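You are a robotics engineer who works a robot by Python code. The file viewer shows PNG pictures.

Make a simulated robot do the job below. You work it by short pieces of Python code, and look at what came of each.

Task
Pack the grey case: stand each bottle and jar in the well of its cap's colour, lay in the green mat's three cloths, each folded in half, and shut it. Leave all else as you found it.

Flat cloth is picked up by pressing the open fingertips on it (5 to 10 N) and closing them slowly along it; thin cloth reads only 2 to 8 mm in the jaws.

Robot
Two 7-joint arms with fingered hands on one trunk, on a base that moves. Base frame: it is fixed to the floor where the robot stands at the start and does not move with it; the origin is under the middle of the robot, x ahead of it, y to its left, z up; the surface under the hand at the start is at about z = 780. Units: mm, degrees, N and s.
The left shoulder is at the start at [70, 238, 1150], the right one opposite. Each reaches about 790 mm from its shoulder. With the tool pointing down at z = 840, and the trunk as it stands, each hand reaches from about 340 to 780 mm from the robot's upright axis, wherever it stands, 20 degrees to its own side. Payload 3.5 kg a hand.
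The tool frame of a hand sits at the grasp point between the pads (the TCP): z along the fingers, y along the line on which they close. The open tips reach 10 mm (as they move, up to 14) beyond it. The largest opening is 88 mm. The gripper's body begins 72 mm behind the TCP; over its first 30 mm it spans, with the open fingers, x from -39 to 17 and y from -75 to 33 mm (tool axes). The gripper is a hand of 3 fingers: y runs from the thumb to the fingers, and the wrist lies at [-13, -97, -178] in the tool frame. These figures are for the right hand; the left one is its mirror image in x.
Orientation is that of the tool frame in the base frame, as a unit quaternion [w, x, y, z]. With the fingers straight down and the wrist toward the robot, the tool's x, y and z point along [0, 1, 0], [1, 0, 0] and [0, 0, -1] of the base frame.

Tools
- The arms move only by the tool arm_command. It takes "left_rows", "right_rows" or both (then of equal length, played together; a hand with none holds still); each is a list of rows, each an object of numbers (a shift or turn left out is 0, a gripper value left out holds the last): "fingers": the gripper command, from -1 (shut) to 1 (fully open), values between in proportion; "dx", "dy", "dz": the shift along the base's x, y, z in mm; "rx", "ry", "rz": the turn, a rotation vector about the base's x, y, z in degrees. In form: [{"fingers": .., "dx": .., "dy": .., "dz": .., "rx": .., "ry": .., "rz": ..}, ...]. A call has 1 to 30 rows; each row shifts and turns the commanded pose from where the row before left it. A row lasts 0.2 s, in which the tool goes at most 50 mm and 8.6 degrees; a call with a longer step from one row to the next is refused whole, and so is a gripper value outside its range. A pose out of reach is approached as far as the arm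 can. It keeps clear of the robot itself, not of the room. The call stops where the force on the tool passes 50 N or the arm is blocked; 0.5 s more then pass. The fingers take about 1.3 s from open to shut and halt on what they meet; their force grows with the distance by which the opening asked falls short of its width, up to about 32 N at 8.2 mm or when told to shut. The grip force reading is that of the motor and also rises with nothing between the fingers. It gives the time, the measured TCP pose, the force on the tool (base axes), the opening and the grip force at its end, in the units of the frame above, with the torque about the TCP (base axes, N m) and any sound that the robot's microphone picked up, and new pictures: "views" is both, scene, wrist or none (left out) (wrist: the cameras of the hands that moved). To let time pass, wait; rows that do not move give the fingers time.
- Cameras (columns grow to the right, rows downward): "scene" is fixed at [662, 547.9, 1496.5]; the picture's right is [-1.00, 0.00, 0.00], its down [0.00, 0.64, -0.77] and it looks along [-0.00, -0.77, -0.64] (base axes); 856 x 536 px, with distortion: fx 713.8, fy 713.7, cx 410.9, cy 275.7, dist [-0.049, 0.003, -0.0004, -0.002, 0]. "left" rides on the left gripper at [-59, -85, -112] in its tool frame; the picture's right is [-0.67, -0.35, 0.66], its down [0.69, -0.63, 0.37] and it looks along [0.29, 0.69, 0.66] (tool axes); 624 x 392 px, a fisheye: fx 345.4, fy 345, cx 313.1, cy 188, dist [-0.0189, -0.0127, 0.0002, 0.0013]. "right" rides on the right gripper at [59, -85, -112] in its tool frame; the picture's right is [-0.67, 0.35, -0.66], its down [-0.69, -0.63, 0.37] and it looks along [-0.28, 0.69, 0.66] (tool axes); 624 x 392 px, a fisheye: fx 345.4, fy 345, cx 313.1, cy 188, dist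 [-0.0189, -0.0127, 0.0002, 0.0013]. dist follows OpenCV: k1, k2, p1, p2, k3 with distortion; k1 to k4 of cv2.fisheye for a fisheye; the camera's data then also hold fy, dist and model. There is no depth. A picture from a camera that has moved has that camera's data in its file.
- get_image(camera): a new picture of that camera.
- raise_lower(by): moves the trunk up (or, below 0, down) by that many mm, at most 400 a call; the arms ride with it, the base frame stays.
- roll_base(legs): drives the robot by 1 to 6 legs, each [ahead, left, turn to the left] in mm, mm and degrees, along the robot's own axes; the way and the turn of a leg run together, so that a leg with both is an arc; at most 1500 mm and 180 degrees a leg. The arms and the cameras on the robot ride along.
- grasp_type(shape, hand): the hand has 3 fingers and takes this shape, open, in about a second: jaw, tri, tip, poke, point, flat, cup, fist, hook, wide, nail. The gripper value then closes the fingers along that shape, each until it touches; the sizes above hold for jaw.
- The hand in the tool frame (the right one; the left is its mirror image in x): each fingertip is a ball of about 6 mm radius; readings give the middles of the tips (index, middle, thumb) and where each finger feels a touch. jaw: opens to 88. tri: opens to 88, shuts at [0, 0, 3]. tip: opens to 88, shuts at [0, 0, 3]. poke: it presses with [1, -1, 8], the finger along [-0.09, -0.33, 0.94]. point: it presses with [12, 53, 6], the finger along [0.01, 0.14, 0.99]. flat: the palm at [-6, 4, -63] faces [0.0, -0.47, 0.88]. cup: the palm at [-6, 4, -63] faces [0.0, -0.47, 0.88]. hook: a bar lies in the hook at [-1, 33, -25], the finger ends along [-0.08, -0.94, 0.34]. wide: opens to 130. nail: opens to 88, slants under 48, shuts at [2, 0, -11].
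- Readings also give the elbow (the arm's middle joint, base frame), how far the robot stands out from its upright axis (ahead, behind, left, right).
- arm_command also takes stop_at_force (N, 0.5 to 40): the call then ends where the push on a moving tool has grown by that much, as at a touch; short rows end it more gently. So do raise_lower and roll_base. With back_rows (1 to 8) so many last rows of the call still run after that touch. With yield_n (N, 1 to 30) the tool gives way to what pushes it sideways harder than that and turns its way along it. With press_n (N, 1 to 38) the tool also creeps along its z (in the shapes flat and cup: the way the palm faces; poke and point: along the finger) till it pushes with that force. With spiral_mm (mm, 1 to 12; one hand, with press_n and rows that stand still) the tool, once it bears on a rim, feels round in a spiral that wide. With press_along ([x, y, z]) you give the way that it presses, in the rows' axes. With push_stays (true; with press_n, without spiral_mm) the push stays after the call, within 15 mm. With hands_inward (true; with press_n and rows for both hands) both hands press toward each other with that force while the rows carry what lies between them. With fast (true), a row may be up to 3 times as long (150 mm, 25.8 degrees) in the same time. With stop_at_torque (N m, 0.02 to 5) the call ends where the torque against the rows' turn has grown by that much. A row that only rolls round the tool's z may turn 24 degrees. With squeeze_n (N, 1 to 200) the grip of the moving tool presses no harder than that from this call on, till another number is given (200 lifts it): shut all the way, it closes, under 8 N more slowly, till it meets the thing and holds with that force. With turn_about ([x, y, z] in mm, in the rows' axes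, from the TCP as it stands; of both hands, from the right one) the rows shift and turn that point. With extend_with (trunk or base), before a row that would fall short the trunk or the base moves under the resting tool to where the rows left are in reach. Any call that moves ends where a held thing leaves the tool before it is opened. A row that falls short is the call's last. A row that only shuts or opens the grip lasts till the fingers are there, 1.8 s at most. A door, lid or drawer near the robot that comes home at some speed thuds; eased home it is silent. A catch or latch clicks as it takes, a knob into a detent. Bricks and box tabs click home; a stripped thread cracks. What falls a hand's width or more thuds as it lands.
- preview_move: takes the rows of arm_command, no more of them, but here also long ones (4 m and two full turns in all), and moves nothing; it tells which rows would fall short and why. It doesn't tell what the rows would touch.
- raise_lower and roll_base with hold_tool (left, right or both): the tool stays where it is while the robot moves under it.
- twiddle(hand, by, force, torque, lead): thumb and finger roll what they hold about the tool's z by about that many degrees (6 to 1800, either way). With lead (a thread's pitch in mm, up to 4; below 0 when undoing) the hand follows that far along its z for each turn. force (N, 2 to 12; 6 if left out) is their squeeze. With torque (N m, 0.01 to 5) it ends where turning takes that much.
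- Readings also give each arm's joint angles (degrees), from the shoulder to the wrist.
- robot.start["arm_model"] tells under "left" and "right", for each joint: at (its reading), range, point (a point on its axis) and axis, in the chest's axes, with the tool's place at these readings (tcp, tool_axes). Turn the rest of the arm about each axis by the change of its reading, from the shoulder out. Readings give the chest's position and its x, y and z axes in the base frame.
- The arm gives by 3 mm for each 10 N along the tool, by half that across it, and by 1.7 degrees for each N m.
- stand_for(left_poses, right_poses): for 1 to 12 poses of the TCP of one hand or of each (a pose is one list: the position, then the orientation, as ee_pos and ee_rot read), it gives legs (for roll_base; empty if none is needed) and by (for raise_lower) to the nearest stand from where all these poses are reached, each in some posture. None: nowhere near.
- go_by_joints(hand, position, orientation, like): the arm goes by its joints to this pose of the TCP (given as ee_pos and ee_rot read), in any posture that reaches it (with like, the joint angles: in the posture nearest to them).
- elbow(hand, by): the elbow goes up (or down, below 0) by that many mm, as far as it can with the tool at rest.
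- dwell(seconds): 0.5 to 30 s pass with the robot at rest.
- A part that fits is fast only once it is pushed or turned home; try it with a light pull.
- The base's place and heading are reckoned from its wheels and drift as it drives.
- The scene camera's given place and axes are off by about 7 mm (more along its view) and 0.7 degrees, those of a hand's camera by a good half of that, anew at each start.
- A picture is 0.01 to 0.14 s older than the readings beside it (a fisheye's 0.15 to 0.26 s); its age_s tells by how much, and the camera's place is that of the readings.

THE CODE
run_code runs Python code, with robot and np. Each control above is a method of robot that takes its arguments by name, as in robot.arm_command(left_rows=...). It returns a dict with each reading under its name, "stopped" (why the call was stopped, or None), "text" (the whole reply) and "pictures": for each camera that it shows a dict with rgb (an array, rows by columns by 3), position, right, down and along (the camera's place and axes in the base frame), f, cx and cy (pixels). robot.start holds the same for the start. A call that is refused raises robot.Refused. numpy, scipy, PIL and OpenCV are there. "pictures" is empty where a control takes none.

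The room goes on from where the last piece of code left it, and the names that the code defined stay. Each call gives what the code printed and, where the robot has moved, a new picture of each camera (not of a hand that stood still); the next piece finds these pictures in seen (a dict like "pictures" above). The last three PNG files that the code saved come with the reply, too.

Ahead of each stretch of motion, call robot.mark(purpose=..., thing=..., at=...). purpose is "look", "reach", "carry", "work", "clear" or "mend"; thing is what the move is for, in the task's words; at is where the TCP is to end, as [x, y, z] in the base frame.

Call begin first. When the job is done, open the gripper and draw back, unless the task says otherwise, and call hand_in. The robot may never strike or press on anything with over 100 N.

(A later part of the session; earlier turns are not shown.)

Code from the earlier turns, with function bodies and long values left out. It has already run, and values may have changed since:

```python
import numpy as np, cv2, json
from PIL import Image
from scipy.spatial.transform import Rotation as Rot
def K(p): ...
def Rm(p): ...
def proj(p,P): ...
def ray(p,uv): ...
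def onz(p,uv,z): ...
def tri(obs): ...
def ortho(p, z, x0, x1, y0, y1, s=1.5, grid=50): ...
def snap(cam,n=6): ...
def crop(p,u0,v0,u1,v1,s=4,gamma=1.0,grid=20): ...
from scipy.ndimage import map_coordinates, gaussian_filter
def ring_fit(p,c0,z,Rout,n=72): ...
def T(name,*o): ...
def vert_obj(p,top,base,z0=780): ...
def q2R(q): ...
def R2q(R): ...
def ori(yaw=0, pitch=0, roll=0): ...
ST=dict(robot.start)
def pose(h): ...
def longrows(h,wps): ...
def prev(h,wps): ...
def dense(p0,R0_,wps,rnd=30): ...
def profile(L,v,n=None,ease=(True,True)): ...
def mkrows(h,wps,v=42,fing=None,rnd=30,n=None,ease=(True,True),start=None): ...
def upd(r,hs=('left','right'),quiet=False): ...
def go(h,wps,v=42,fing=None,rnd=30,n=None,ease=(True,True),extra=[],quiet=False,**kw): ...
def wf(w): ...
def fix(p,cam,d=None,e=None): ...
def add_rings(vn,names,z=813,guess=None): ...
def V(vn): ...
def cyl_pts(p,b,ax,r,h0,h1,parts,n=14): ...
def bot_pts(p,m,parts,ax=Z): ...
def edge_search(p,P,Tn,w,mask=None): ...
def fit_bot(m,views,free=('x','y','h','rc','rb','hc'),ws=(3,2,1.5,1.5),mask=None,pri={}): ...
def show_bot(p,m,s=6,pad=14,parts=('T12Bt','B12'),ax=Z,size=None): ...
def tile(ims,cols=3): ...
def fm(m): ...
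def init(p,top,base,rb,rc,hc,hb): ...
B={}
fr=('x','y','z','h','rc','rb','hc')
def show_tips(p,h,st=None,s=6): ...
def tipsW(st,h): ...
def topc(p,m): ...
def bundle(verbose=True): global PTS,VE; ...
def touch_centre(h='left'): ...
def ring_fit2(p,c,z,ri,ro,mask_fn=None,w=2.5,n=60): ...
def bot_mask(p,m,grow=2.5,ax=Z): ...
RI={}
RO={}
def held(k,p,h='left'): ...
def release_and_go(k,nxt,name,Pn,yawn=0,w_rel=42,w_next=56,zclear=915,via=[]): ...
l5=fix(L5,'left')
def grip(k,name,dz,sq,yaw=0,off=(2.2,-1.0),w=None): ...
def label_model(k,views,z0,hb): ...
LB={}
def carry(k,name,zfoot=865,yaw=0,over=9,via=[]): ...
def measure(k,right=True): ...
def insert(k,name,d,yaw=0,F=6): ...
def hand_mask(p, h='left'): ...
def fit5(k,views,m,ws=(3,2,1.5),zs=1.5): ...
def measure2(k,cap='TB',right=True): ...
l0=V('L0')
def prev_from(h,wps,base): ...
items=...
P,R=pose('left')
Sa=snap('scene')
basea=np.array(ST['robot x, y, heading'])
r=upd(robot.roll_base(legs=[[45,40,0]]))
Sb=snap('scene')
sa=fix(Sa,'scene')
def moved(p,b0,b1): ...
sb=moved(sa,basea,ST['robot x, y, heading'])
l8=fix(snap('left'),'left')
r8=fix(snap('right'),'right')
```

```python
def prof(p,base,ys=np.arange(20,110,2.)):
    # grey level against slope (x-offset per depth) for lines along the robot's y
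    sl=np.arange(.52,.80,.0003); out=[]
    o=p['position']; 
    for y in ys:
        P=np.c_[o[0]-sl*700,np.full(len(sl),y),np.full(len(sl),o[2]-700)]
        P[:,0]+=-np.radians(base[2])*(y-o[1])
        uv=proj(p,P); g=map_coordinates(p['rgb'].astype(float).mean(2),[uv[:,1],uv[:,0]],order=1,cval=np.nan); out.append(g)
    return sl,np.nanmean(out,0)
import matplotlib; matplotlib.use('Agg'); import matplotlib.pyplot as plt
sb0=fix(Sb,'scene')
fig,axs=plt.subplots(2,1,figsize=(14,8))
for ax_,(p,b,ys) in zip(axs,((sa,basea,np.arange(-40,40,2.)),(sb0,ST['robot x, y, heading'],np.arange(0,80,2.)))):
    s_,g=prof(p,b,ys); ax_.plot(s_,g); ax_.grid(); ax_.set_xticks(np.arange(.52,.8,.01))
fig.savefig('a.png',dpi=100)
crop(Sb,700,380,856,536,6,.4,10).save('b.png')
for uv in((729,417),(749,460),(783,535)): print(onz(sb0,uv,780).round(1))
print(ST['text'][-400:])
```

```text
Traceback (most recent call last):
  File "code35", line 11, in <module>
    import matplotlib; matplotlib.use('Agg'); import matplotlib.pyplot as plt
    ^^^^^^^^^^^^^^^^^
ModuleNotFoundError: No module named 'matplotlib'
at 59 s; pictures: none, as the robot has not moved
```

```python
from scipy.signal import find_peaks
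sb0=fix(Sb,'scene')
for p,b,ys in ((sa,basea,np.arange(-40,40,2.)),(sb0,ST['robot x, y, heading'],np.arange(0,80,2.))):
    s_,g=prof(p,b,ys); ok=~np.isnan(g); s_,g=s_[ok],g[ok]; d=gaussian_filter(g,3,order=1)
    i,_=find_peaks(np.abs(d),height=.12); print([(round(s_[j],4),round(d[j],2)) for j in i])
crop(Sb,700,380,856,536,6,.4,10).save('b.png')
for uv in((729,417),(749,460),(783,535)): print(onz(sb0,uv,780).round(1))
print(sa['position'])
```

```text
[(np.float64(0.5434), np.float64(-0.49)), (np.float64(0.5716), np.float64(4.0)), (np.float64(0.5764), np.float64(-1.1)), (np.float64(0.5947), np.float64(-0.65)), (np.float64(0.5986), np.float64(-0.61)), (np.float64(0.6079), np.float64(-0.5)), (np.float64(0.6127), np.float64(0.57)), (np.float64(0.619), np.float64(-0.6)), (np.float64(0.634), np.float64(-0.26)), (np.float64(0.643), np.float64(0.99)), (np.float64(0.6526), np.float64(-0.19)), (np.float64(0.6649), np.float64(-0.25)), (np.float64(0.6694), np.float64(-0.23)), (np.float64(0.6769), np.float64(0.91)), (np.float64(0.6886), np.float64(-0.19)), (np.float64(0.7009), np.float64(-0.25)), (np.float64(0.7063), np.float64(-0.25)), (np.float64(0.7141), np.float64(0.81)), (np.float64(0.7282), np.float64(-0.17)), (np.float64(0.7411), np.float64(-0.22)), (np.float64(0.7471), np.float64(-0.28)), (np.float64(0.7543), np.float64(0.51)), (np.float64(0.7585), np.float64(-0.54)), (np.float64(0.7645), np.float64(0.77)), (np.float64(0.7765), np.float64(0.18))]
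code35:10: RuntimeWarning: Mean of empty slice
  return sl,np.nanmean(out,0)
[(np.float64(0.5374), np.float64(-0.94)), (np.float64(0.5449), np.float64(0.14)), (np.float64(0.5707), np.float64(-1.66)), (np.float64(0.5755), np.float64(0.83)), (np.float64(0.6049), np.float64(1.28)), (np.float64(0.6133), np.float64(-0.19)), (np.float64(0.6298), np.float64(-0.27)), (np.float64(0.6388), np.float64(0.81)), (np.float64(0.6493), np.float64(-0.21)), (np.float64(0.6634), np.float64(-0.23)), (np.float64(0.6676), np.float64(-0.26)), (np.float64(0.6724), np.float64(-0.13)), (np.float64(0.679), np.float64(-0.28)), (np.float64(0.6829), np.float64(0.86)), (np.float64(0.6871), np.float64(-0.22)), (np.float64(0.6937), np.float64(0.24))]
[251.6 -30.5 780. ]
[248.7  35.5 780. ]
[244.9 135.6 780. ]
[ 661.12296464  543.99012321 1498.65121356]
at 59 s; pictures: b.png
```

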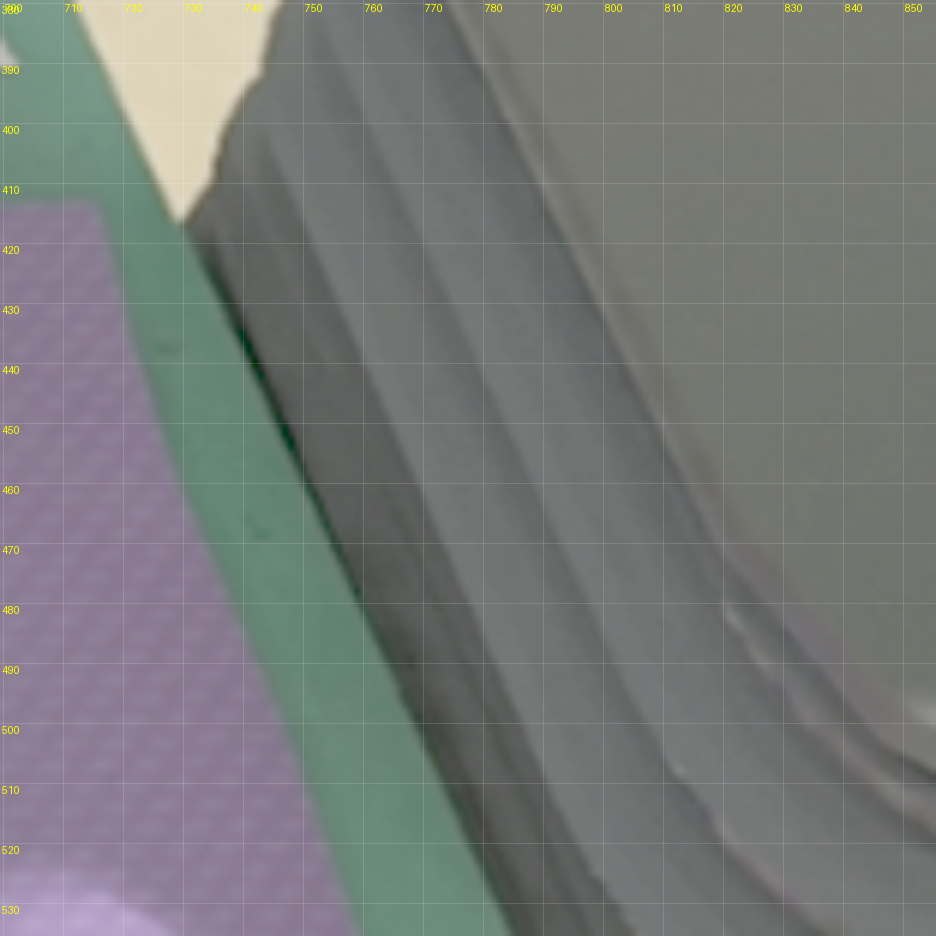

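```python
items={'white':((758,442,831),(626,99,835),20),'teal':((800,357,847),(622,43,851),0),'red':((807,284,850),(709,110,855),0)}
for base in[(20,60,-10),(20,60,-15),(20,100,-15),(10,100,-15),(0,100,-15),(20,100,-12),(20,140,-15),(10,140,-15),(0,140,-15),(15,120,-20),(-10,120,-20)]:
    out=[]
    for k,(P,Wl,yaw) in items.items():
        out.append(k+':'+prev_from('left',[((625,230,915),ori(0)),((P[0],P[1],P[2]+60),ori(0)),(P,ori(0)),((P[0],P[1],P[2]+90),ori(0)),((Wl[0],Wl[1],P[2]+90),ori(0)),(Wl,ori(0))],base))
    print(base,out)
```

```text
(20, 60, -10) ['white:ok', 'teal:ok', 'red:ok']
(20, 60, -15) ['white:ok', 'teal:ok', 'red:ok']
(20, 100, -15) ['white:ok', 'teal:ok', 'red:ok']
(10, 100, -15) ['white:ok', 'teal:ok', 'red:ok']
(0, 100, -15) ['white:ok', 'teal:ok', 'red:ok']
(20, 100, -12) ['white:ok', 'teal:ok', 'red:ok']
(20, 140, -15) ['white:ok', 'teal:ok', 'red:ok']
(10, 140, -15) ['white:ok', 'teal:ok', 'red:ok']
(0, 140, -15) ['white:ok', 'teal:ok', 'red:[3|the arm is stretched|10.0/0.0]']
(15, 120, -20) ['white:ok', 'teal:ok', 'red:ok']
(-10, 120, -20) ['white:ok', 'teal:ok', 'red:ok']
at 59 s; pictures: scene
```

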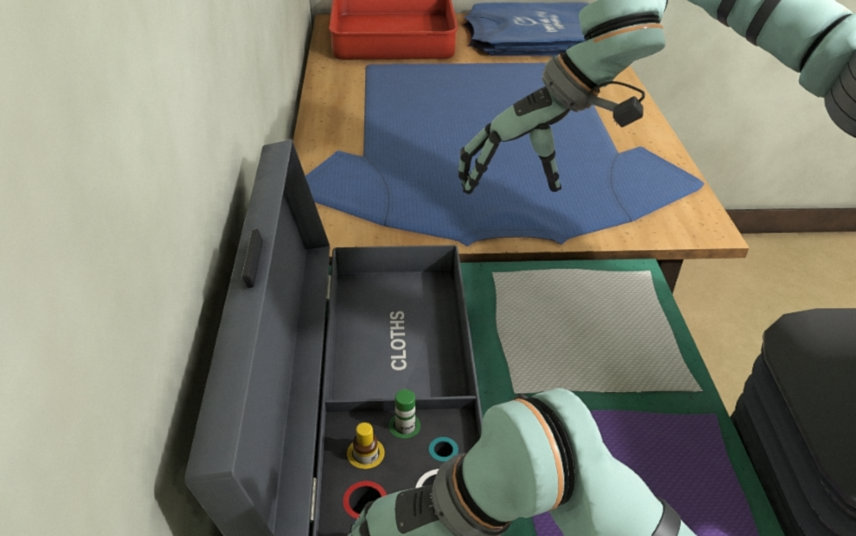

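```python
def leg_to(x,y,h):
    cx,cy,ch=ST['robot x, y, heading']; d=Rot.from_euler('z',-ch,degrees=True).apply([x-cx,y-cy,0])[:2]; th=np.radians(h-ch)
    if abs(th)>1e-4:
        Vm=np.array([[np.sin(th),-(1-np.cos(th))],[1-np.cos(th),np.sin(th)]])/th; d=np.linalg.solve(Vm,d)
    return [float(d[0]),float(d[1]),float(h-ch)]
lg=leg_to(17,80,-17); print(lg)
robot.mark(purpose='reach',thing='white-capped jar',at=[758.,442.,831.])
r=upd(robot.roll_base(legs=[lg],hold_tool='both')); print(r['robot x, y, heading'])
l8=fix(snap('left'),'left'); r8=fix(snap('right'),'right')
for k in('red','white','teal'):
    print(k,[ (ring_fit2(p,PTS[k],PTS[k][2],RI[k],RO[k],w=5)[0]-PTS[k][:2]).round(1) for p in((l8,r8) if k!='teal' else (r8,))])
tile([show_bot(l8,B['white'],size=400)]).save('a.png')
```

```text
[-34.53525870502167, 34.842444982678515, -16.7]
left t 62.1 pos [667.9, 226.2, 915.0] roll,pitch,yaw [-0.5 -0.2 -0.6] F [-0.8, -1.0, -1.6] w 57.7 g 0.0 q [39.1, 42.0, -7.9, 99.5, 62.5, -110.3, 72.3] elb [366.0, 404.0, 970.0]
right t 62.1 pos [544.2, -152.0, 1055.2] roll,pitch,yaw [-0.2 -0.3 -1. ] F [0.7, 0.2, 0.9] w 87.7 g 0.0 q [102.0, 51.7, -75.9, 97.3, -130.8, 80.5, -146.0] elb [238.0, -363.0, 1229.0]
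  stopped: None {}
[17.9, 79.4, -17.3]
red [array([-0. , -0.5]), array([-0.4, -1.7])]
white [array([ 0.4, -0.5]), array([-0.1, -1.6])]
teal [array([-0.2, -1.4])]
at 62 s; pictures: scene, right, left, a.png
```

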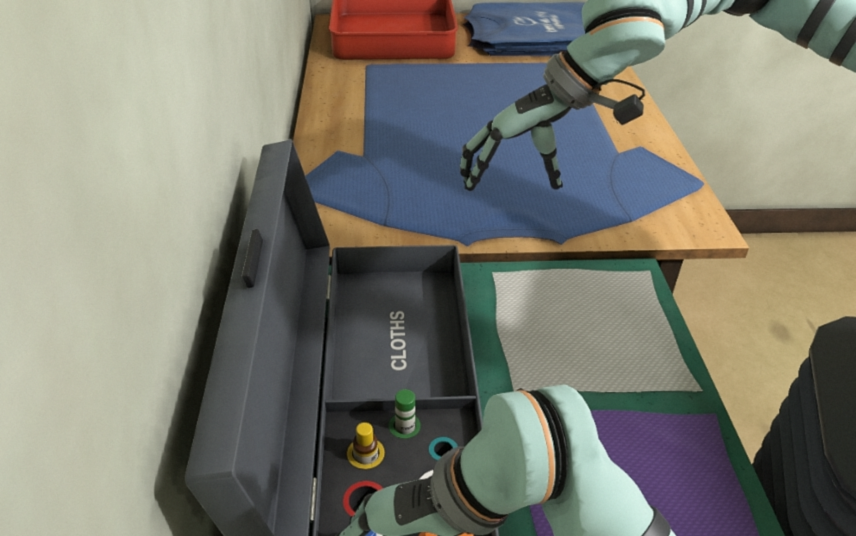

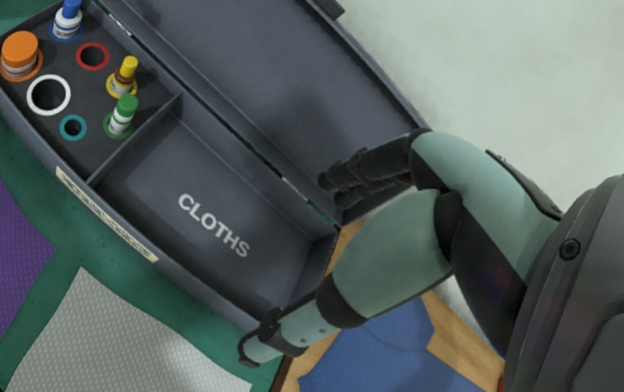

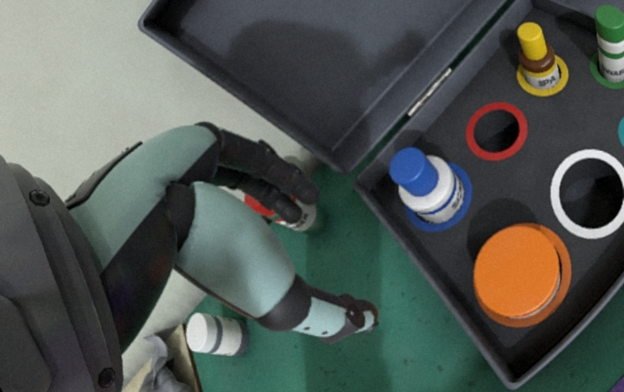

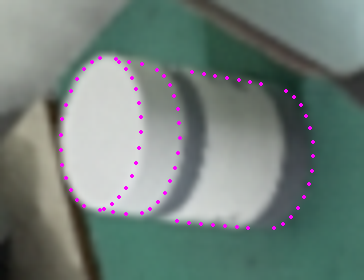

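```python
robot.mark(purpose='reach',thing='white-capped jar',at=[759.,442.,831.])
r=go('left',[((759,442.5,905),ori(0)),((759,442.5,870),ori(0))],fing=wf(66),rnd=25)
L9=snap('left'); l9=fix(L9,'left')
m=fit_bot(dict(B['white'],hc=12),[(l9,('TB','12'))],free=('x','y','rc','rb','hc'),ws=(5,4,3,2,1.5),mask=hand_mask(l9)); print(fm(m))
m2=fit_bot(m,[(l9,('TB','B12'))],ws=(2,1.5),mask=hand_mask(l9)); print(fm(m2))
tile([show_bot(l9,m,size=600,pad=25),show_bot(l9,m2,size=600,pad=25)]).save('a.png')
```

```text
left t 64.9 pos [758.5, 442.2, 870.5] roll,pitch,yaw [-0.2  0.  -0.4] F [-0.7, 0.2, -1.7] w 65.5 g 0.0 q [41.1, 52.8, 2.3, 57.2, 64.5, -75.6, 23.1] elb [373.0, 446.0, 1016.0]
  stopped: None {"left joints allow a turn about the tool's z of": [40.0, -80.0]}
{'x': 758.04, 'y': 443.18, 'z': 780.0, 'h': 56.56, 'rb': 21.67, 'rc': 21.22, 'hc': 13.13, 'hb': 35, 'rms': 0.29}
{'x': 759.03, 'y': 443.86, 'z': 780.0, 'h': 54.85, 'rb': 21.92, 'rc': 21.47, 'hc': 13.24, 'hb': 35, 'rms': 0.48}
at 65 s; pictures: scene, left, a.png
```

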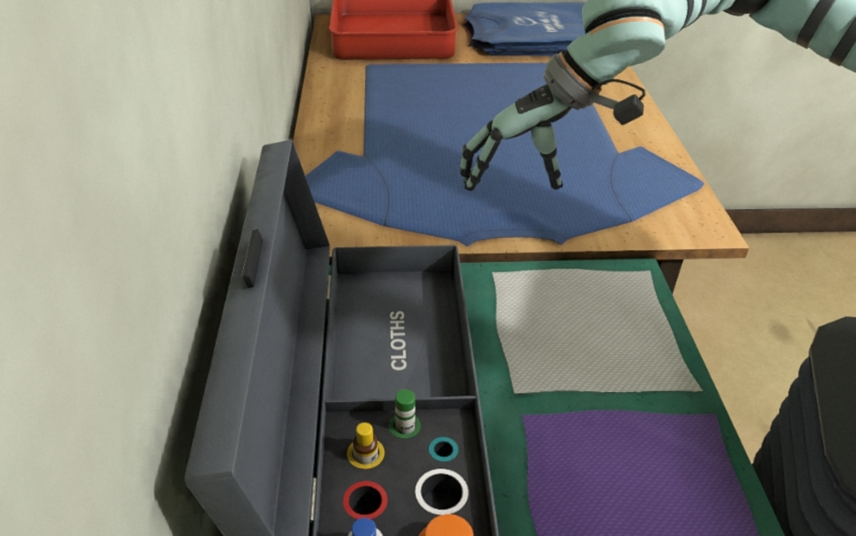

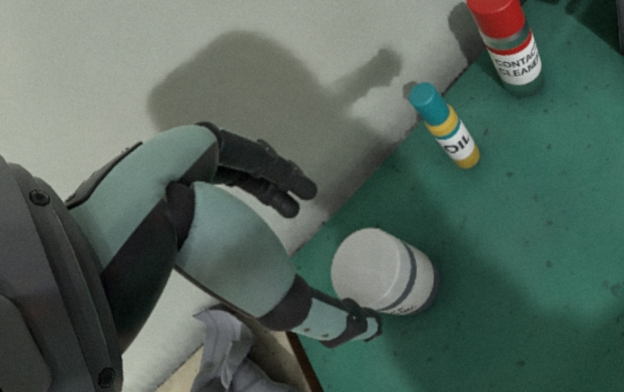

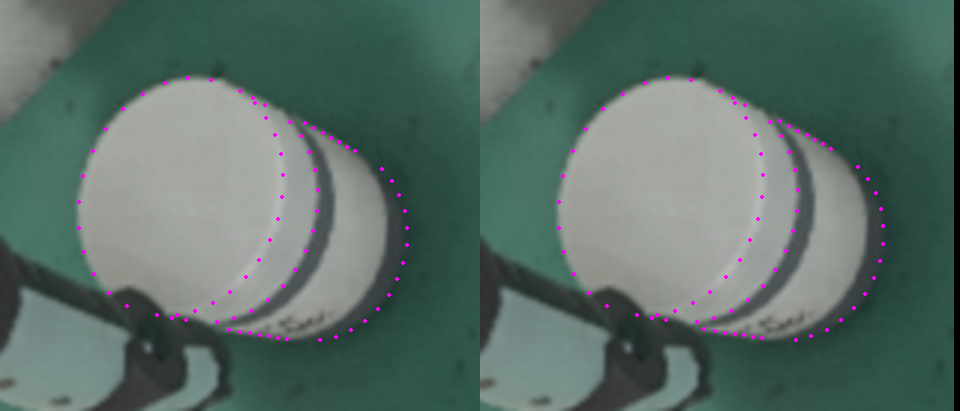

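```python
B['white']=dict(m,x=758.4,y=443.4,h=56.0)
LB['white']=label_model('white',[l9],10,24); print(LB['white'])
l=grip('white','white-capped jar',5.0,13,off=(2.5,-2.5),w=60)
show_bot(l,B['white'],size=600,pad=40).save('g.png')
if 33<ST['left_width']<46 and ST['left_gripper_force']>6:
    carry('white','white-capped jar',zfoot=872,via=[(640,230,0)])
    foot,ax=measure2('white')
```

```text
(11.367608821160616, 21.93911533552465, 24)
left t 67.2 pos [760.8, 440.1, 831.1] roll,pitch,yaw [-0.2 -0.1  0.1] F [-0.1, -0.6, -1.5] w 36.6 g 7.6 q [41.0, 50.1, 0.9, 52.2, 61.4, -68.7, 19.5] elb [374.0, 435.0, 1006.0]
  stopped: None {'left_touch': [[-2.3, 17.5, 2.8], [8.2, 17.2, 4.6], [1.0, -24.8, 3.2]], "left joints allow a turn about the tool's z of": [30.0, -70.0]}
tips [[-4.3, 20.8, 3.4], [8.9, 21.7, 2.6], [0.2, -29.5, 1.7]]
centre [ 2.35670187 -3.41543461 21.42755882]
left t 71.1 pos [628.5, 98.8, 876.4] roll,pitch,yaw [0.3 0.  0.3] F [0.5, 0.1, -1.3] w 33.3 g 13.2 q [44.9, 29.9, -24.1, 98.9, 52.9, -116.1, 90.2] elb [377.0, 331.0, 951.0]
  stopped: None {'left_touch': [[-4.0, 15.8, 2.3], [8.0, 17.2, 2.8], [0.8, -23.7, 2.7]], "left joints allow a turn about the tool's z of": [150.0, -100.0]}
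pred [626.16 102.6  825.33]
ring off [-0.45 -0.38] 59 0.32
ring off [-0.26 -1.06] 65 0.15
left only foot shift [-0.46 -1.67]
foot [626.32 102.68 825.39] tilt deg (top toward x,y) [0.32 0.37] rms 0.43 shift [-0.29 -1.56]
at 71 s; pictures: scene, left, g.png, a.png
```

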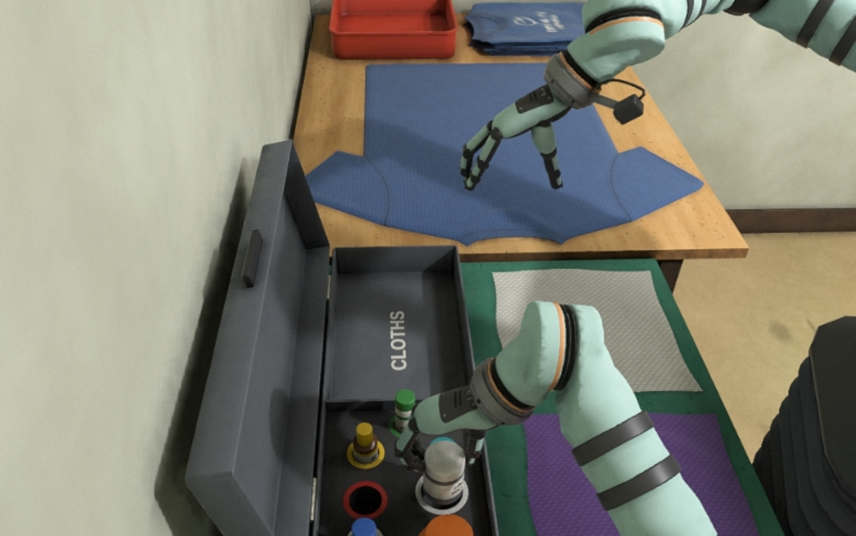

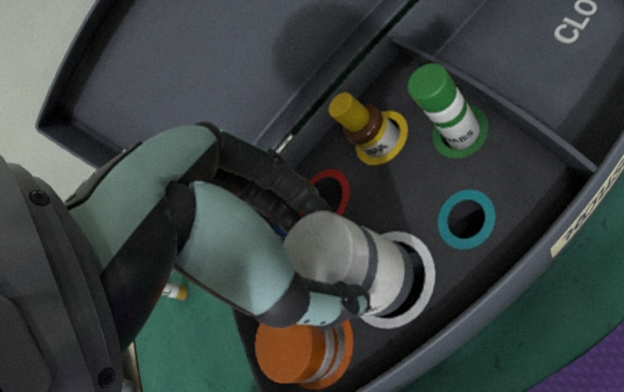

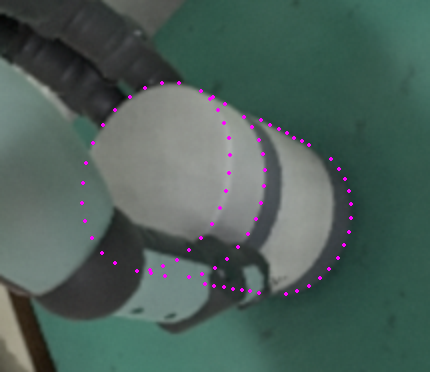

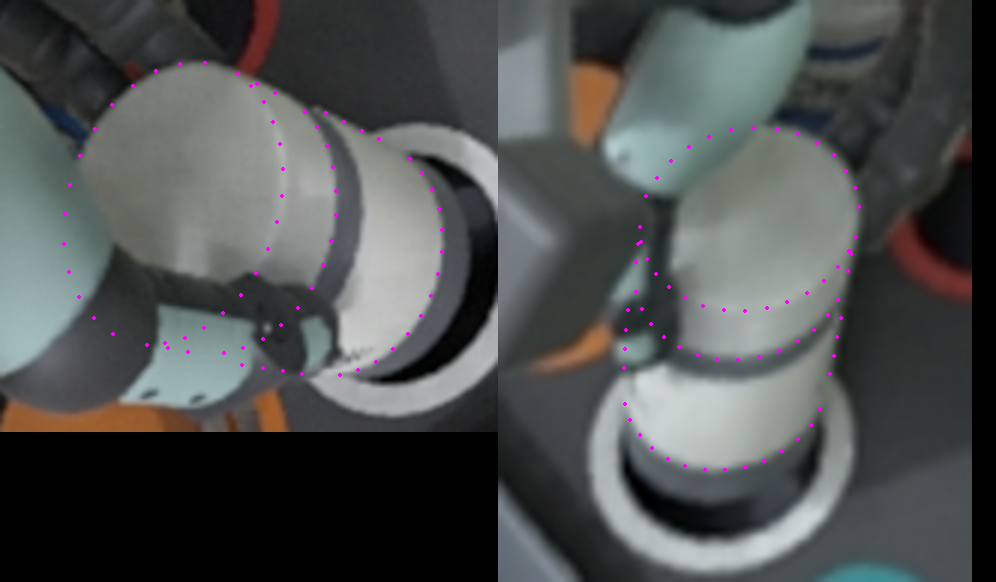

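```python
z=insert('white','white-capped jar',(-0.3,-1.6))
```

```text
stopped: stopped in row 11 (left hand): the force pos [628.5, 96.6, 836.0] F [0.0, -1.2, 1.8] w 33.3 foot z 784.9
at 74 s; pictures: scene, left
```

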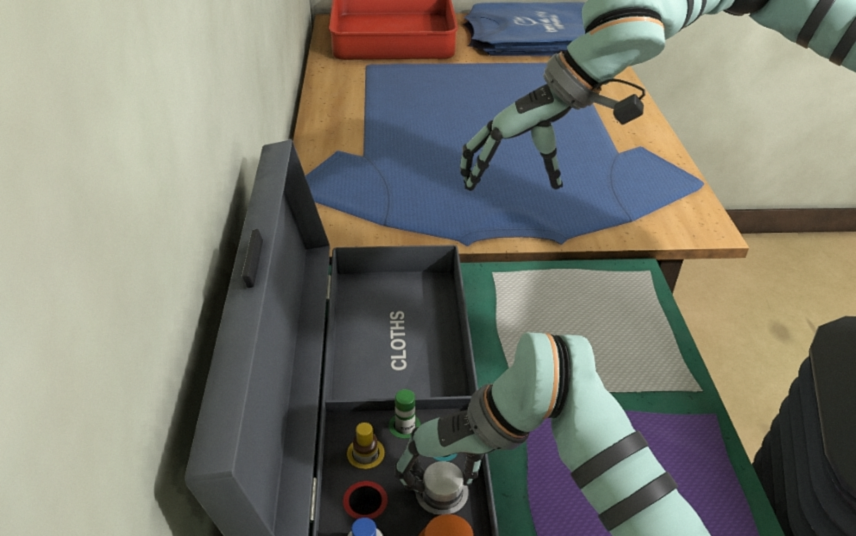

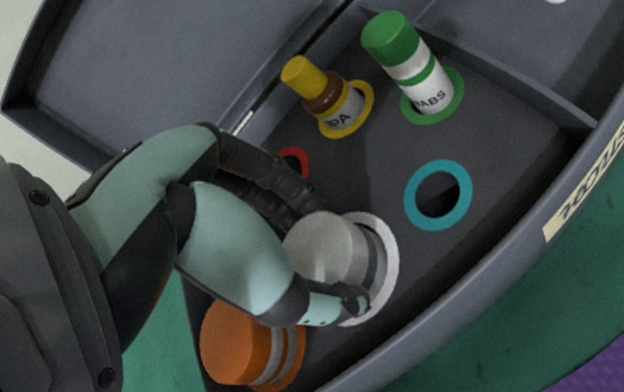

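```python
r=release_and_go('white-capped jar','teal','teal-capped bottle',(799.5,356.5,882),w_rel=52,w_next=40,zclear=905,via=[((690,275,905),ori(0))])
L10=snap('left'); l10=fix(L10,'left')
m=fit_bot(B['teal'],[(l10,('T12B','B12'))],free=('x','y','rc','rb','hc'),ws=(5,4,3,2,1.5),mask=hand_mask(l10)); print(fm(m))
m2=fit_bot(m,[(l10,('T12B','B12')),(l9,('T12B','B12'))],free=fr,ws=(2,1.5)); print(fm(m2))
tile([show_bot(l10,m,size=600,pad=25),show_bot(l10,m2,size=600,pad=25)]).save('a.png')
Image.fromarray(L10['rgb']).resize((1248,784),Image.LANCZOS).save('b.png')
```

```text
left t 78.8 pos [798.5, 355.4, 881.5] roll,pitch,yaw [ 0.2  0.1 -0.2] F [1.0, -0.2, -0.9] w 39.6 g 0.0 q [53.9, 47.3, -8.8, 49.7, 58.5, -73.9, 30.4] elb [412.0, 393.0, 1036.0]
  stopped: None {"left joints allow a turn about the tool's z of": [30.0, -60.0]}
{'x': 803.33, 'y': 362.2, 'z': 780, 'h': 73.7, 'rb': 10.13, 'rc': 8.56, 'hc': 30.0, 'hb': 48, 'rms': 0.5}
{'x': 803.15, 'y': 362.01, 'z': 781.19, 'h': 73.17, 'rb': 10.18, 'rc': 8.38, 'hc': 30.82, 'hb': 48, 'rms': 0.73}
at 79 s; pictures: scene, left, a.png, b.png
```

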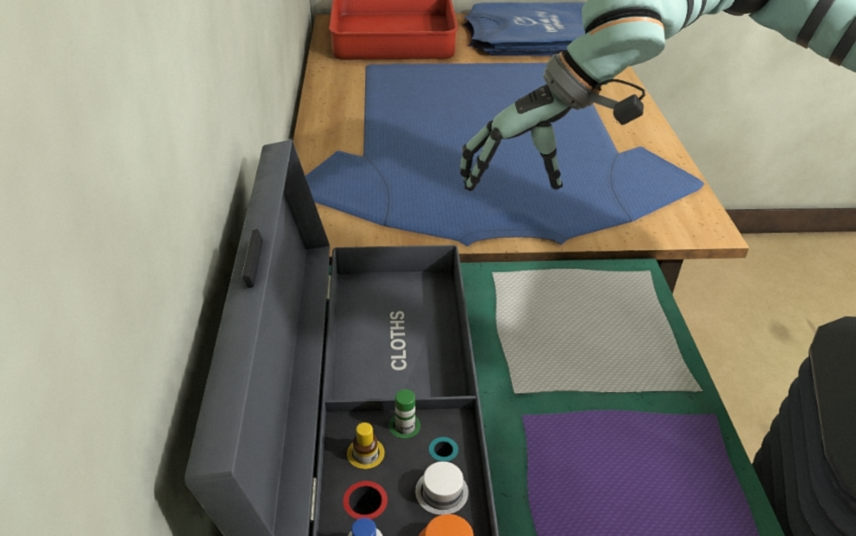

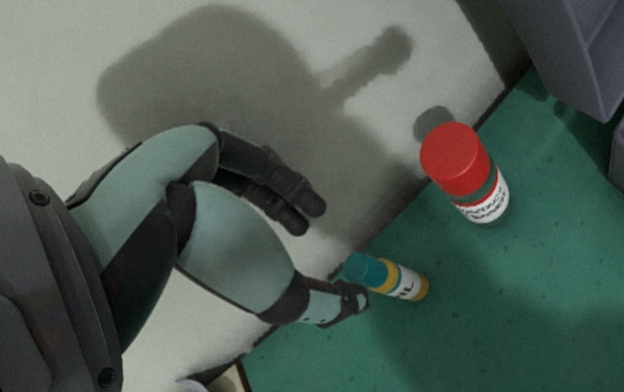

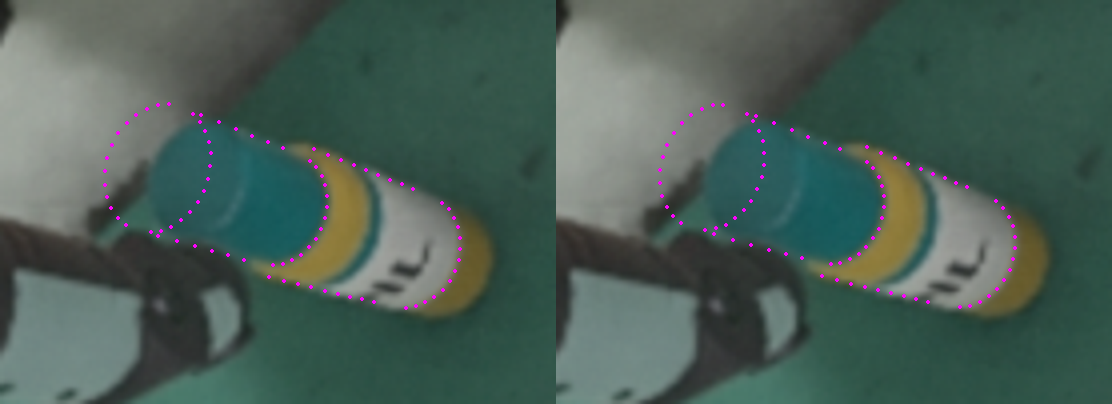

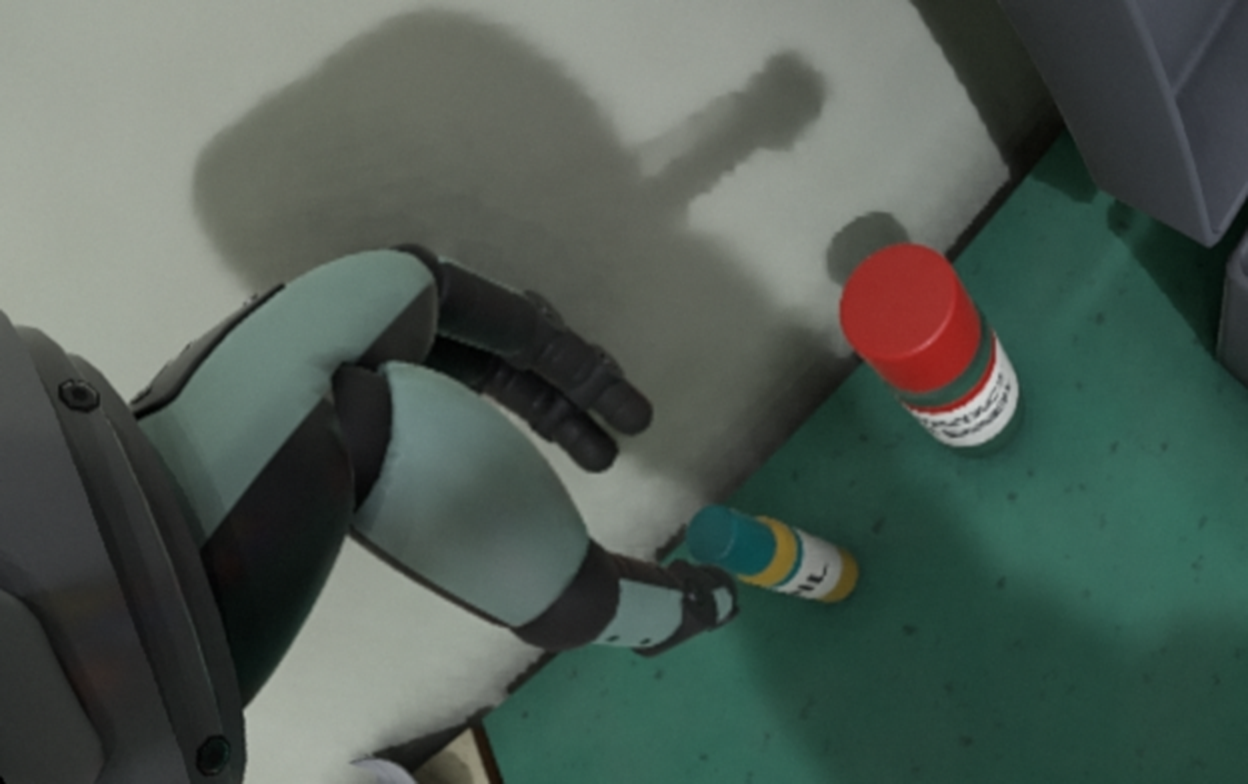

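```python
print(vert_obj(l10,(355.5,266.5),(417,289)))
m=fit_bot(dict(B['teal'],x=799,y=358,h=72.5),[(l10,('T12Bt','B12'))],free=('x','y','h'),ws=(1.5,1.2,1.2),mask=hand_mask(l10)); print(fm(m))
m2=fit_bot(m,[(l10,('T12Bt','B12')),(l9,('T12B','B12'))],free=fr,ws=(1.5,1.2)); print(fm(m2))
mr=fit_bot(dict(B['red'],y=285.3),[(l10,('T12Bt','12'))],free=('x','y','rc','rb','hc'),ws=(3,2,1.5)); print('red',fm(mr))
tile([show_bot(l10,m,size=500,pad=25),show_bot(l9,m2,size=500,pad=25),show_bot(l10,mr,size=500,pad=25)]).save('a.png')
# wall: make the shadow outline agree between views for candidate wall planes
def onwall(p,xw,y0=200,y1=330,z0=760,z1=860,s=4):
    ys=y1-(np.arange((y1-y0)*s)+.5)/s; zs=z1-(np.arange((z1-z0)*s)+.5)/s; Y,Z_=np.meshgrid(ys,zs)
    uv=proj(p,np.c_[xw-0.035*(Y.ravel()-270),Y.ravel(),Z_.ravel()]).astype(np.float32)
    return cv2.remap(p['rgb'],uv[:,0].reshape(Y.shape),uv[:,1].reshape(Y.shape),cv2.INTER_CUBIC)
tile([Image.fromarray(onwall(p,xw,s=3)) for xw in(860,875,890) for p in(l0,l5,l10)]).save('b.png')
```

```text
(array([795.7, 358.4, 780. ]), array([796.7, 357.1, 855. ]))
{'x': 797.16, 'y': 357.63, 'z': 780, 'h': 74.38, 'rb': 8.87, 'rc': 7.56, 'hc': 20.0, 'hb': 48, 'rms': 0.57}
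{'x': 798.29, 'y': 358.56, 'z': 780.11, 'h': 72.98, 'rb': 9.38, 'rc': 8.01, 'hc': 20.0, 'hb': 48, 'rms': 0.72}
red {'x': 805.31, 'y': 285.05, 'z': 780.0, 'h': 80.44, 'rb': 16.59, 'rc': 15.31, 'hc': 20.42, 'hb': 45, 'rms': 0.48}
at 79 s; pictures: a.png, b.png
```

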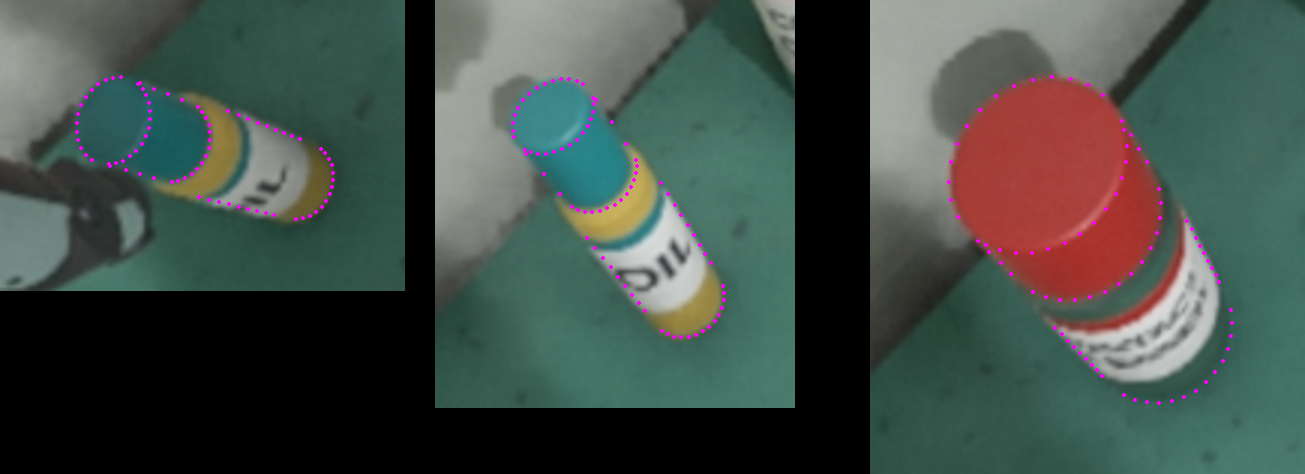

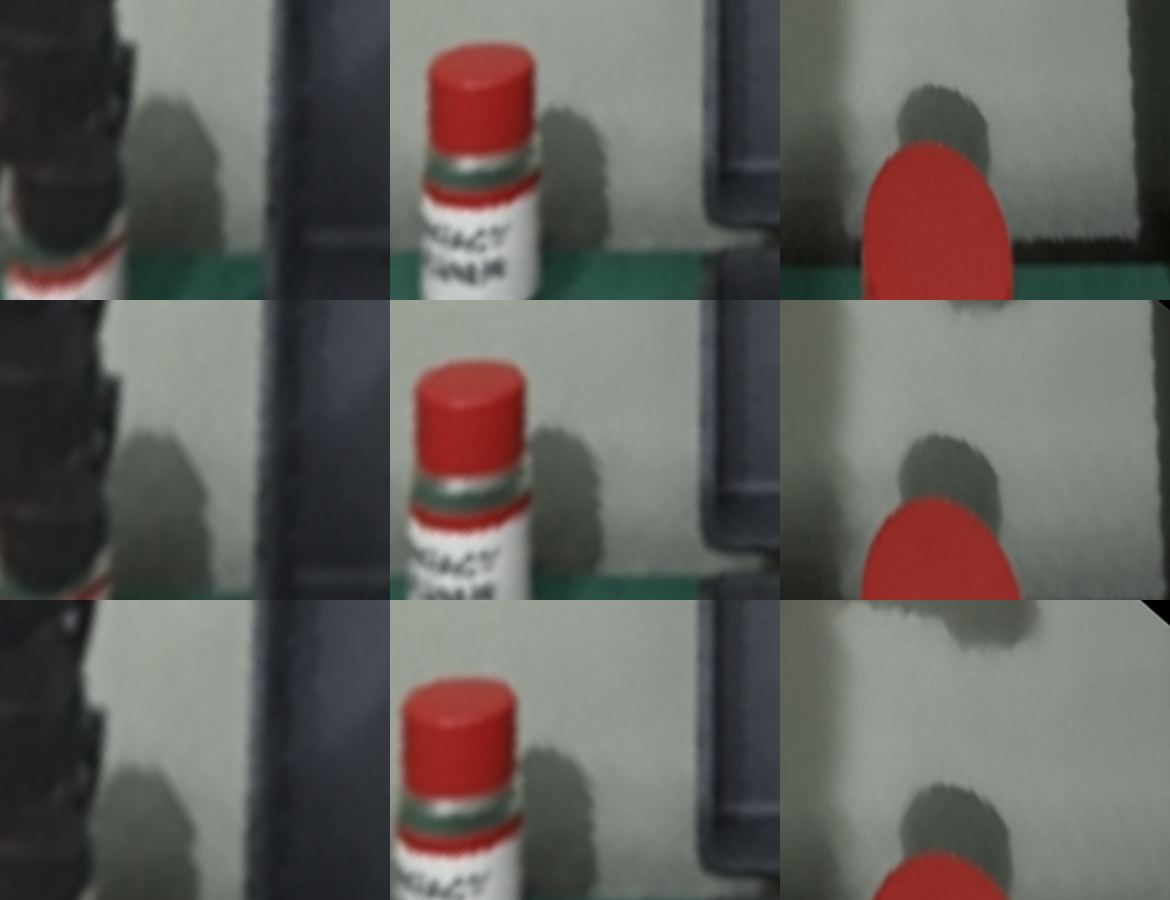

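```python
B['teal']=dict(m2,x=797.9,y=358.2,z=780.,h=73.5,rc=7.9,rb=9.4)
B['red']=mr
LB['teal']=label_model('teal',[l10],14,22); print(LB['teal'])
l=grip('teal','teal-capped bottle',7.0,8,off=(2.3,-1.2),w=34)
show_bot(l,B['teal'],size=600,pad=40).save('g.png')
```

```text
(13.396742410294678, 9.58181130446542, 22)
left t 81.1 pos [799.2, 355.6, 846.3] roll,pitch,yaw [-0.3 -0.   0.2] F [0.1, -0.8, -0.3] w 8.9 g 5.4 q [53.3, 45.2, -9.6, 44.8, 56.5, -67.4, 27.2] elb [411.0, 385.0, 1027.0]
  stopped: None {'left_touch': [[-2.0, 4.4, 3.0], [6.7, 6.6, 3.3], [1.2, -8.7, 3.2]], "left joints allow a turn about the tool's z of": [20.0, -50.0]}
tips [[-5.2, 8.0, 2.3], [9.6, 9.6, 3.9], [-0.6, -12.9, 2.7]]
centre [ 4.01195356 -1.07227089  8.12953469]
at 81 s; pictures: scene, left, g.png
```

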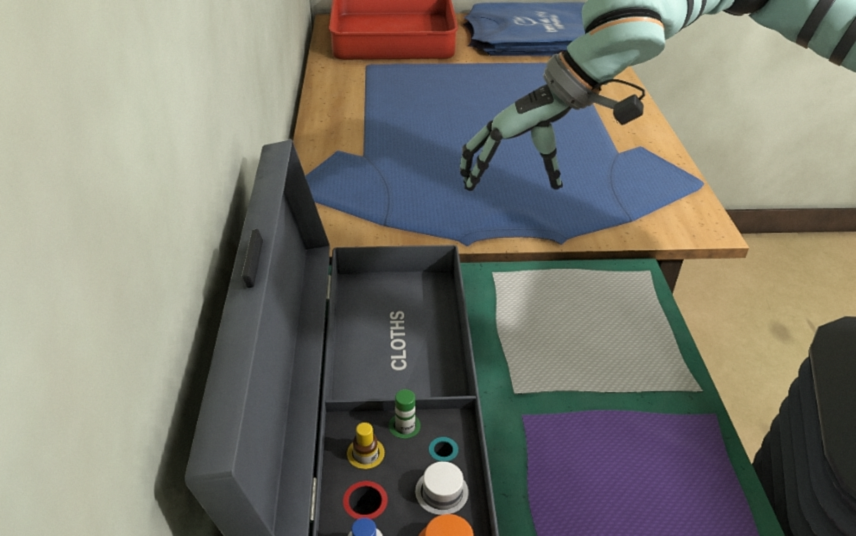

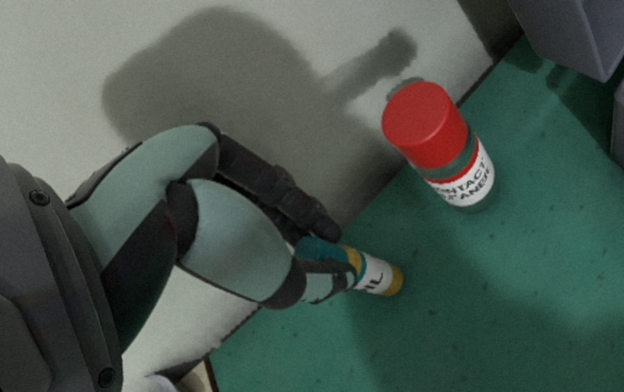

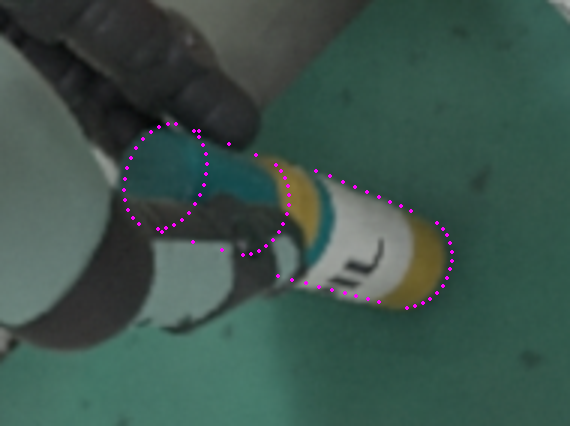

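```python
carry('teal','teal-capped bottle',zfoot=872,via=[(660,260,0)])
foot,ax=measure2('teal',cap='T1B')
```

```text
left t 85.1 pos [624.5, 43.3, 892.1] roll,pitch,yaw [ 0.  -0.  -0.2] F [-1.5, -0.6, -1.1] w 8.1 g 7.6 q [52.5, 26.1, -30.0, 94.2, 54.7, -119.0, 96.7] elb [396.0, 293.0, 969.0]
  stopped: None {'left_touch': [[-0.8, 3.4, 2.8], [8.7, 6.9, 2.8], [0.5, -7.5, 2.0]], "left joints allow a turn about the tool's z of": [140.0, -90.0]}
pred [623.22  46.28 825.82]
ring off [-0.18 -1.37] 73 0.45
ring off [-0.06 -0.92] 73 0.42
left only foot shift [-2.24 -3.25]
foot [623.47  46.92 826.88] tilt deg (top toward x,y) [2.07 3.36] rms 0.31 shift [-1.03 -1.85]
at 85 s; pictures: scene, left, a.png
```

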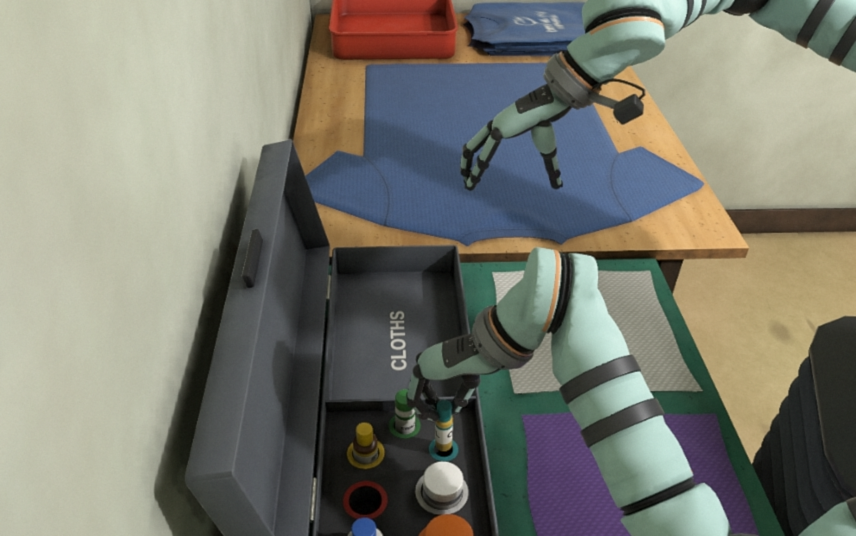

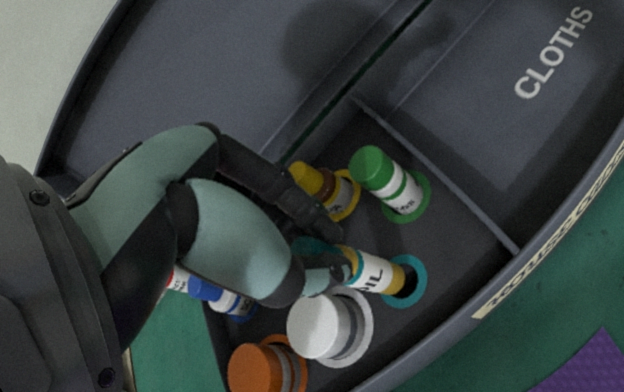

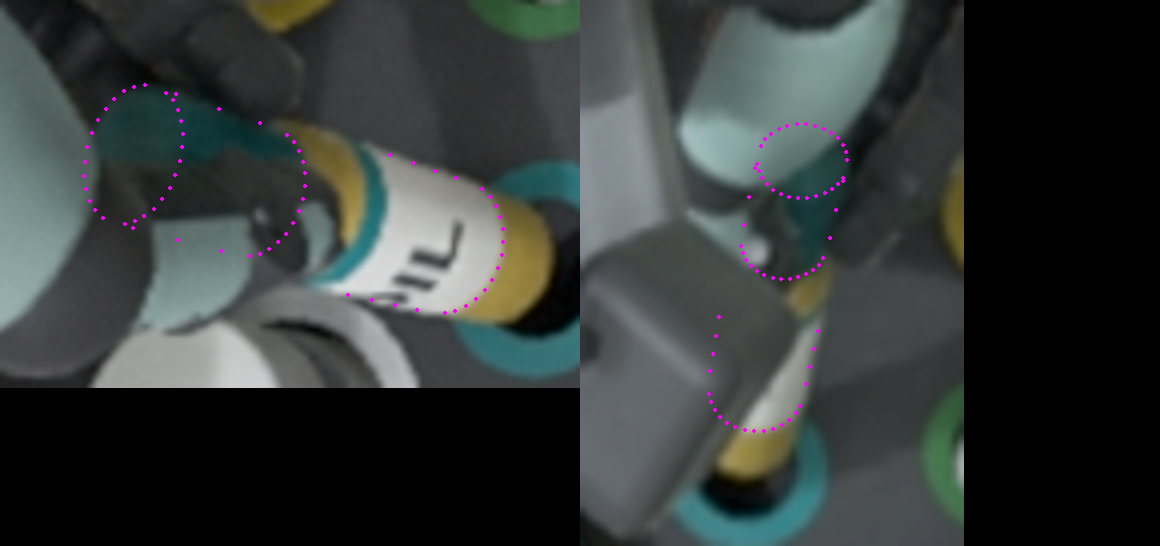

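```python
k='teal'
cams=[fix(snap(c,8),c) for c in('left','right','scene')]; m0=held(k,None)
for p in cams:
    c,n,e=ring_fit2(p,PTS[k],PTS[k][2],RI[k],RO[k],bot_mask(p,m0)); print('ring off',(c-PTS[k][:2]).round(2),n,round(e,2))
    p['position']=p['position']-np.r_[c-PTS[k][:2],0]
l,rr,ss=cams
mk=np.zeros(rr['rgb'].shape[:2],np.uint8)
uvf=proj(rr,foot)[0]; print(uvf)
m1=dict(m0,x=foot[0],y=foot[1],z=foot[2],hb=40)
def occl(p,polys):
    mk=np.zeros(p['rgb'].shape[:2],np.uint8)
    for q in polys: cv2.fillPoly(mk,[np.array(q,np.int32)],1)
    return mk
u,v=uvf; mkR=occl(rr,[[(u-25,v+8),(u-6,v+1),(u+8,v-19),(u+8,v-60),(u-25,v-60)]])
x,(mm,ax),e=fit5(k,[(l,('T1','B12'),hand_mask(l)),(rr,('','B12'),mkR),(ss,('','B12'),None)],m1,ws=(2,1.5,1.5))
print(x.round(2),e,'shift',(PTS[k][:2]-x[:2]).round(2))
tile([show_bot(p,mm,size=520,pad=14,ax=ax) for p in cams]).save('a.png')
print(touch_centre())
```

```text
ring off [-0.16 -1.36] 73 0.43
ring off [-0.08 -0.92] 73 0.43
ring off [0.07 0.23] 71 0.38
[ 72.69304086 120.32120854]
[6.2305e+02 4.6680e+01 8.2804e+02 1.0000e-02 1.2400e+00] 0.4312313462049298 shift [-0.61 -1.61]
[ 6.31840888 -1.27853839  8.51824316]
at 85 s; pictures: a.png
```

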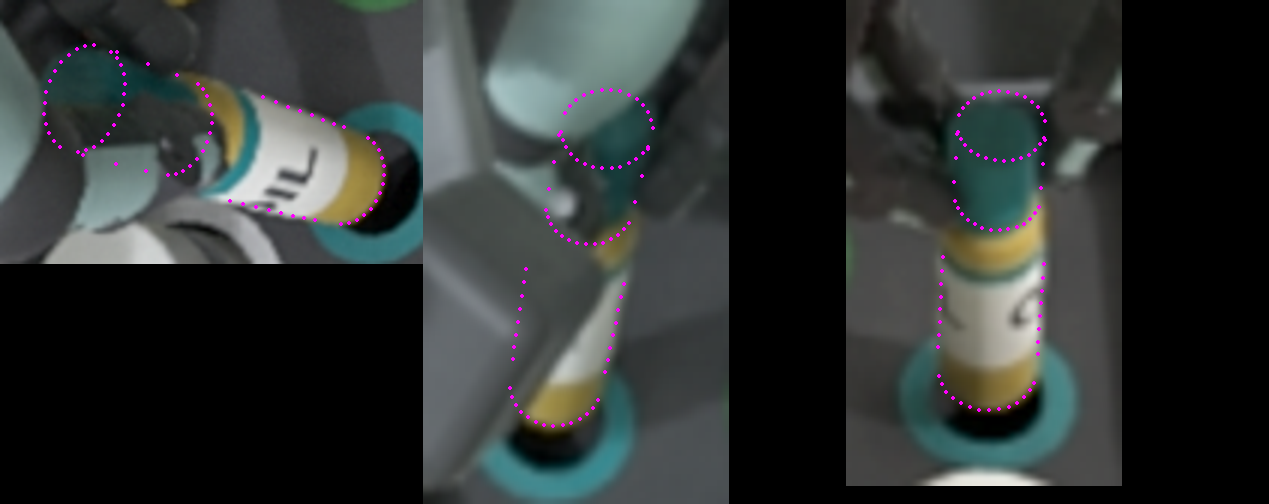

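```python
def insert(k,name,d,tilt=(0,0),F=6):
    P,R=pose('left'); T1=P+[d[0],d[1],0]; z0=held(k,None)['z']; dz=z0-781; dr=-np.radians(tilt)*34
    robot.mark(purpose='carry',thing=name,at=[float(T1[0]),float(T1[1]),float(P[2]-dz+4)])
    r=go('left',[(T1+[0,0,-4],R),(T1+[0,0,815-z0],R),(T1+[dr[0],dr[1],-dz],R)],v=5,rnd=1,stop_at_force=F,quiet=True)
    z=held(k,None)['z']; print('stopped:',(r['stopped'] or 'no')[:40],'pos',r['left_ee_pos'],'F',r['left_force'],'w',r['left_width'],'foot z',round(z,1)); return z
z=insert('teal','teal-capped bottle',(-0.8,-1.8),tilt=(0.8,2.2),F=5)
```

```text
stopped: stopped in row 11 (left hand): the force pos [622.1, 40.4, 850.9] F [0.5, 0.8, 2.2] w 8.1 foot z 784.6
at 88 s; pictures: scene, left
```

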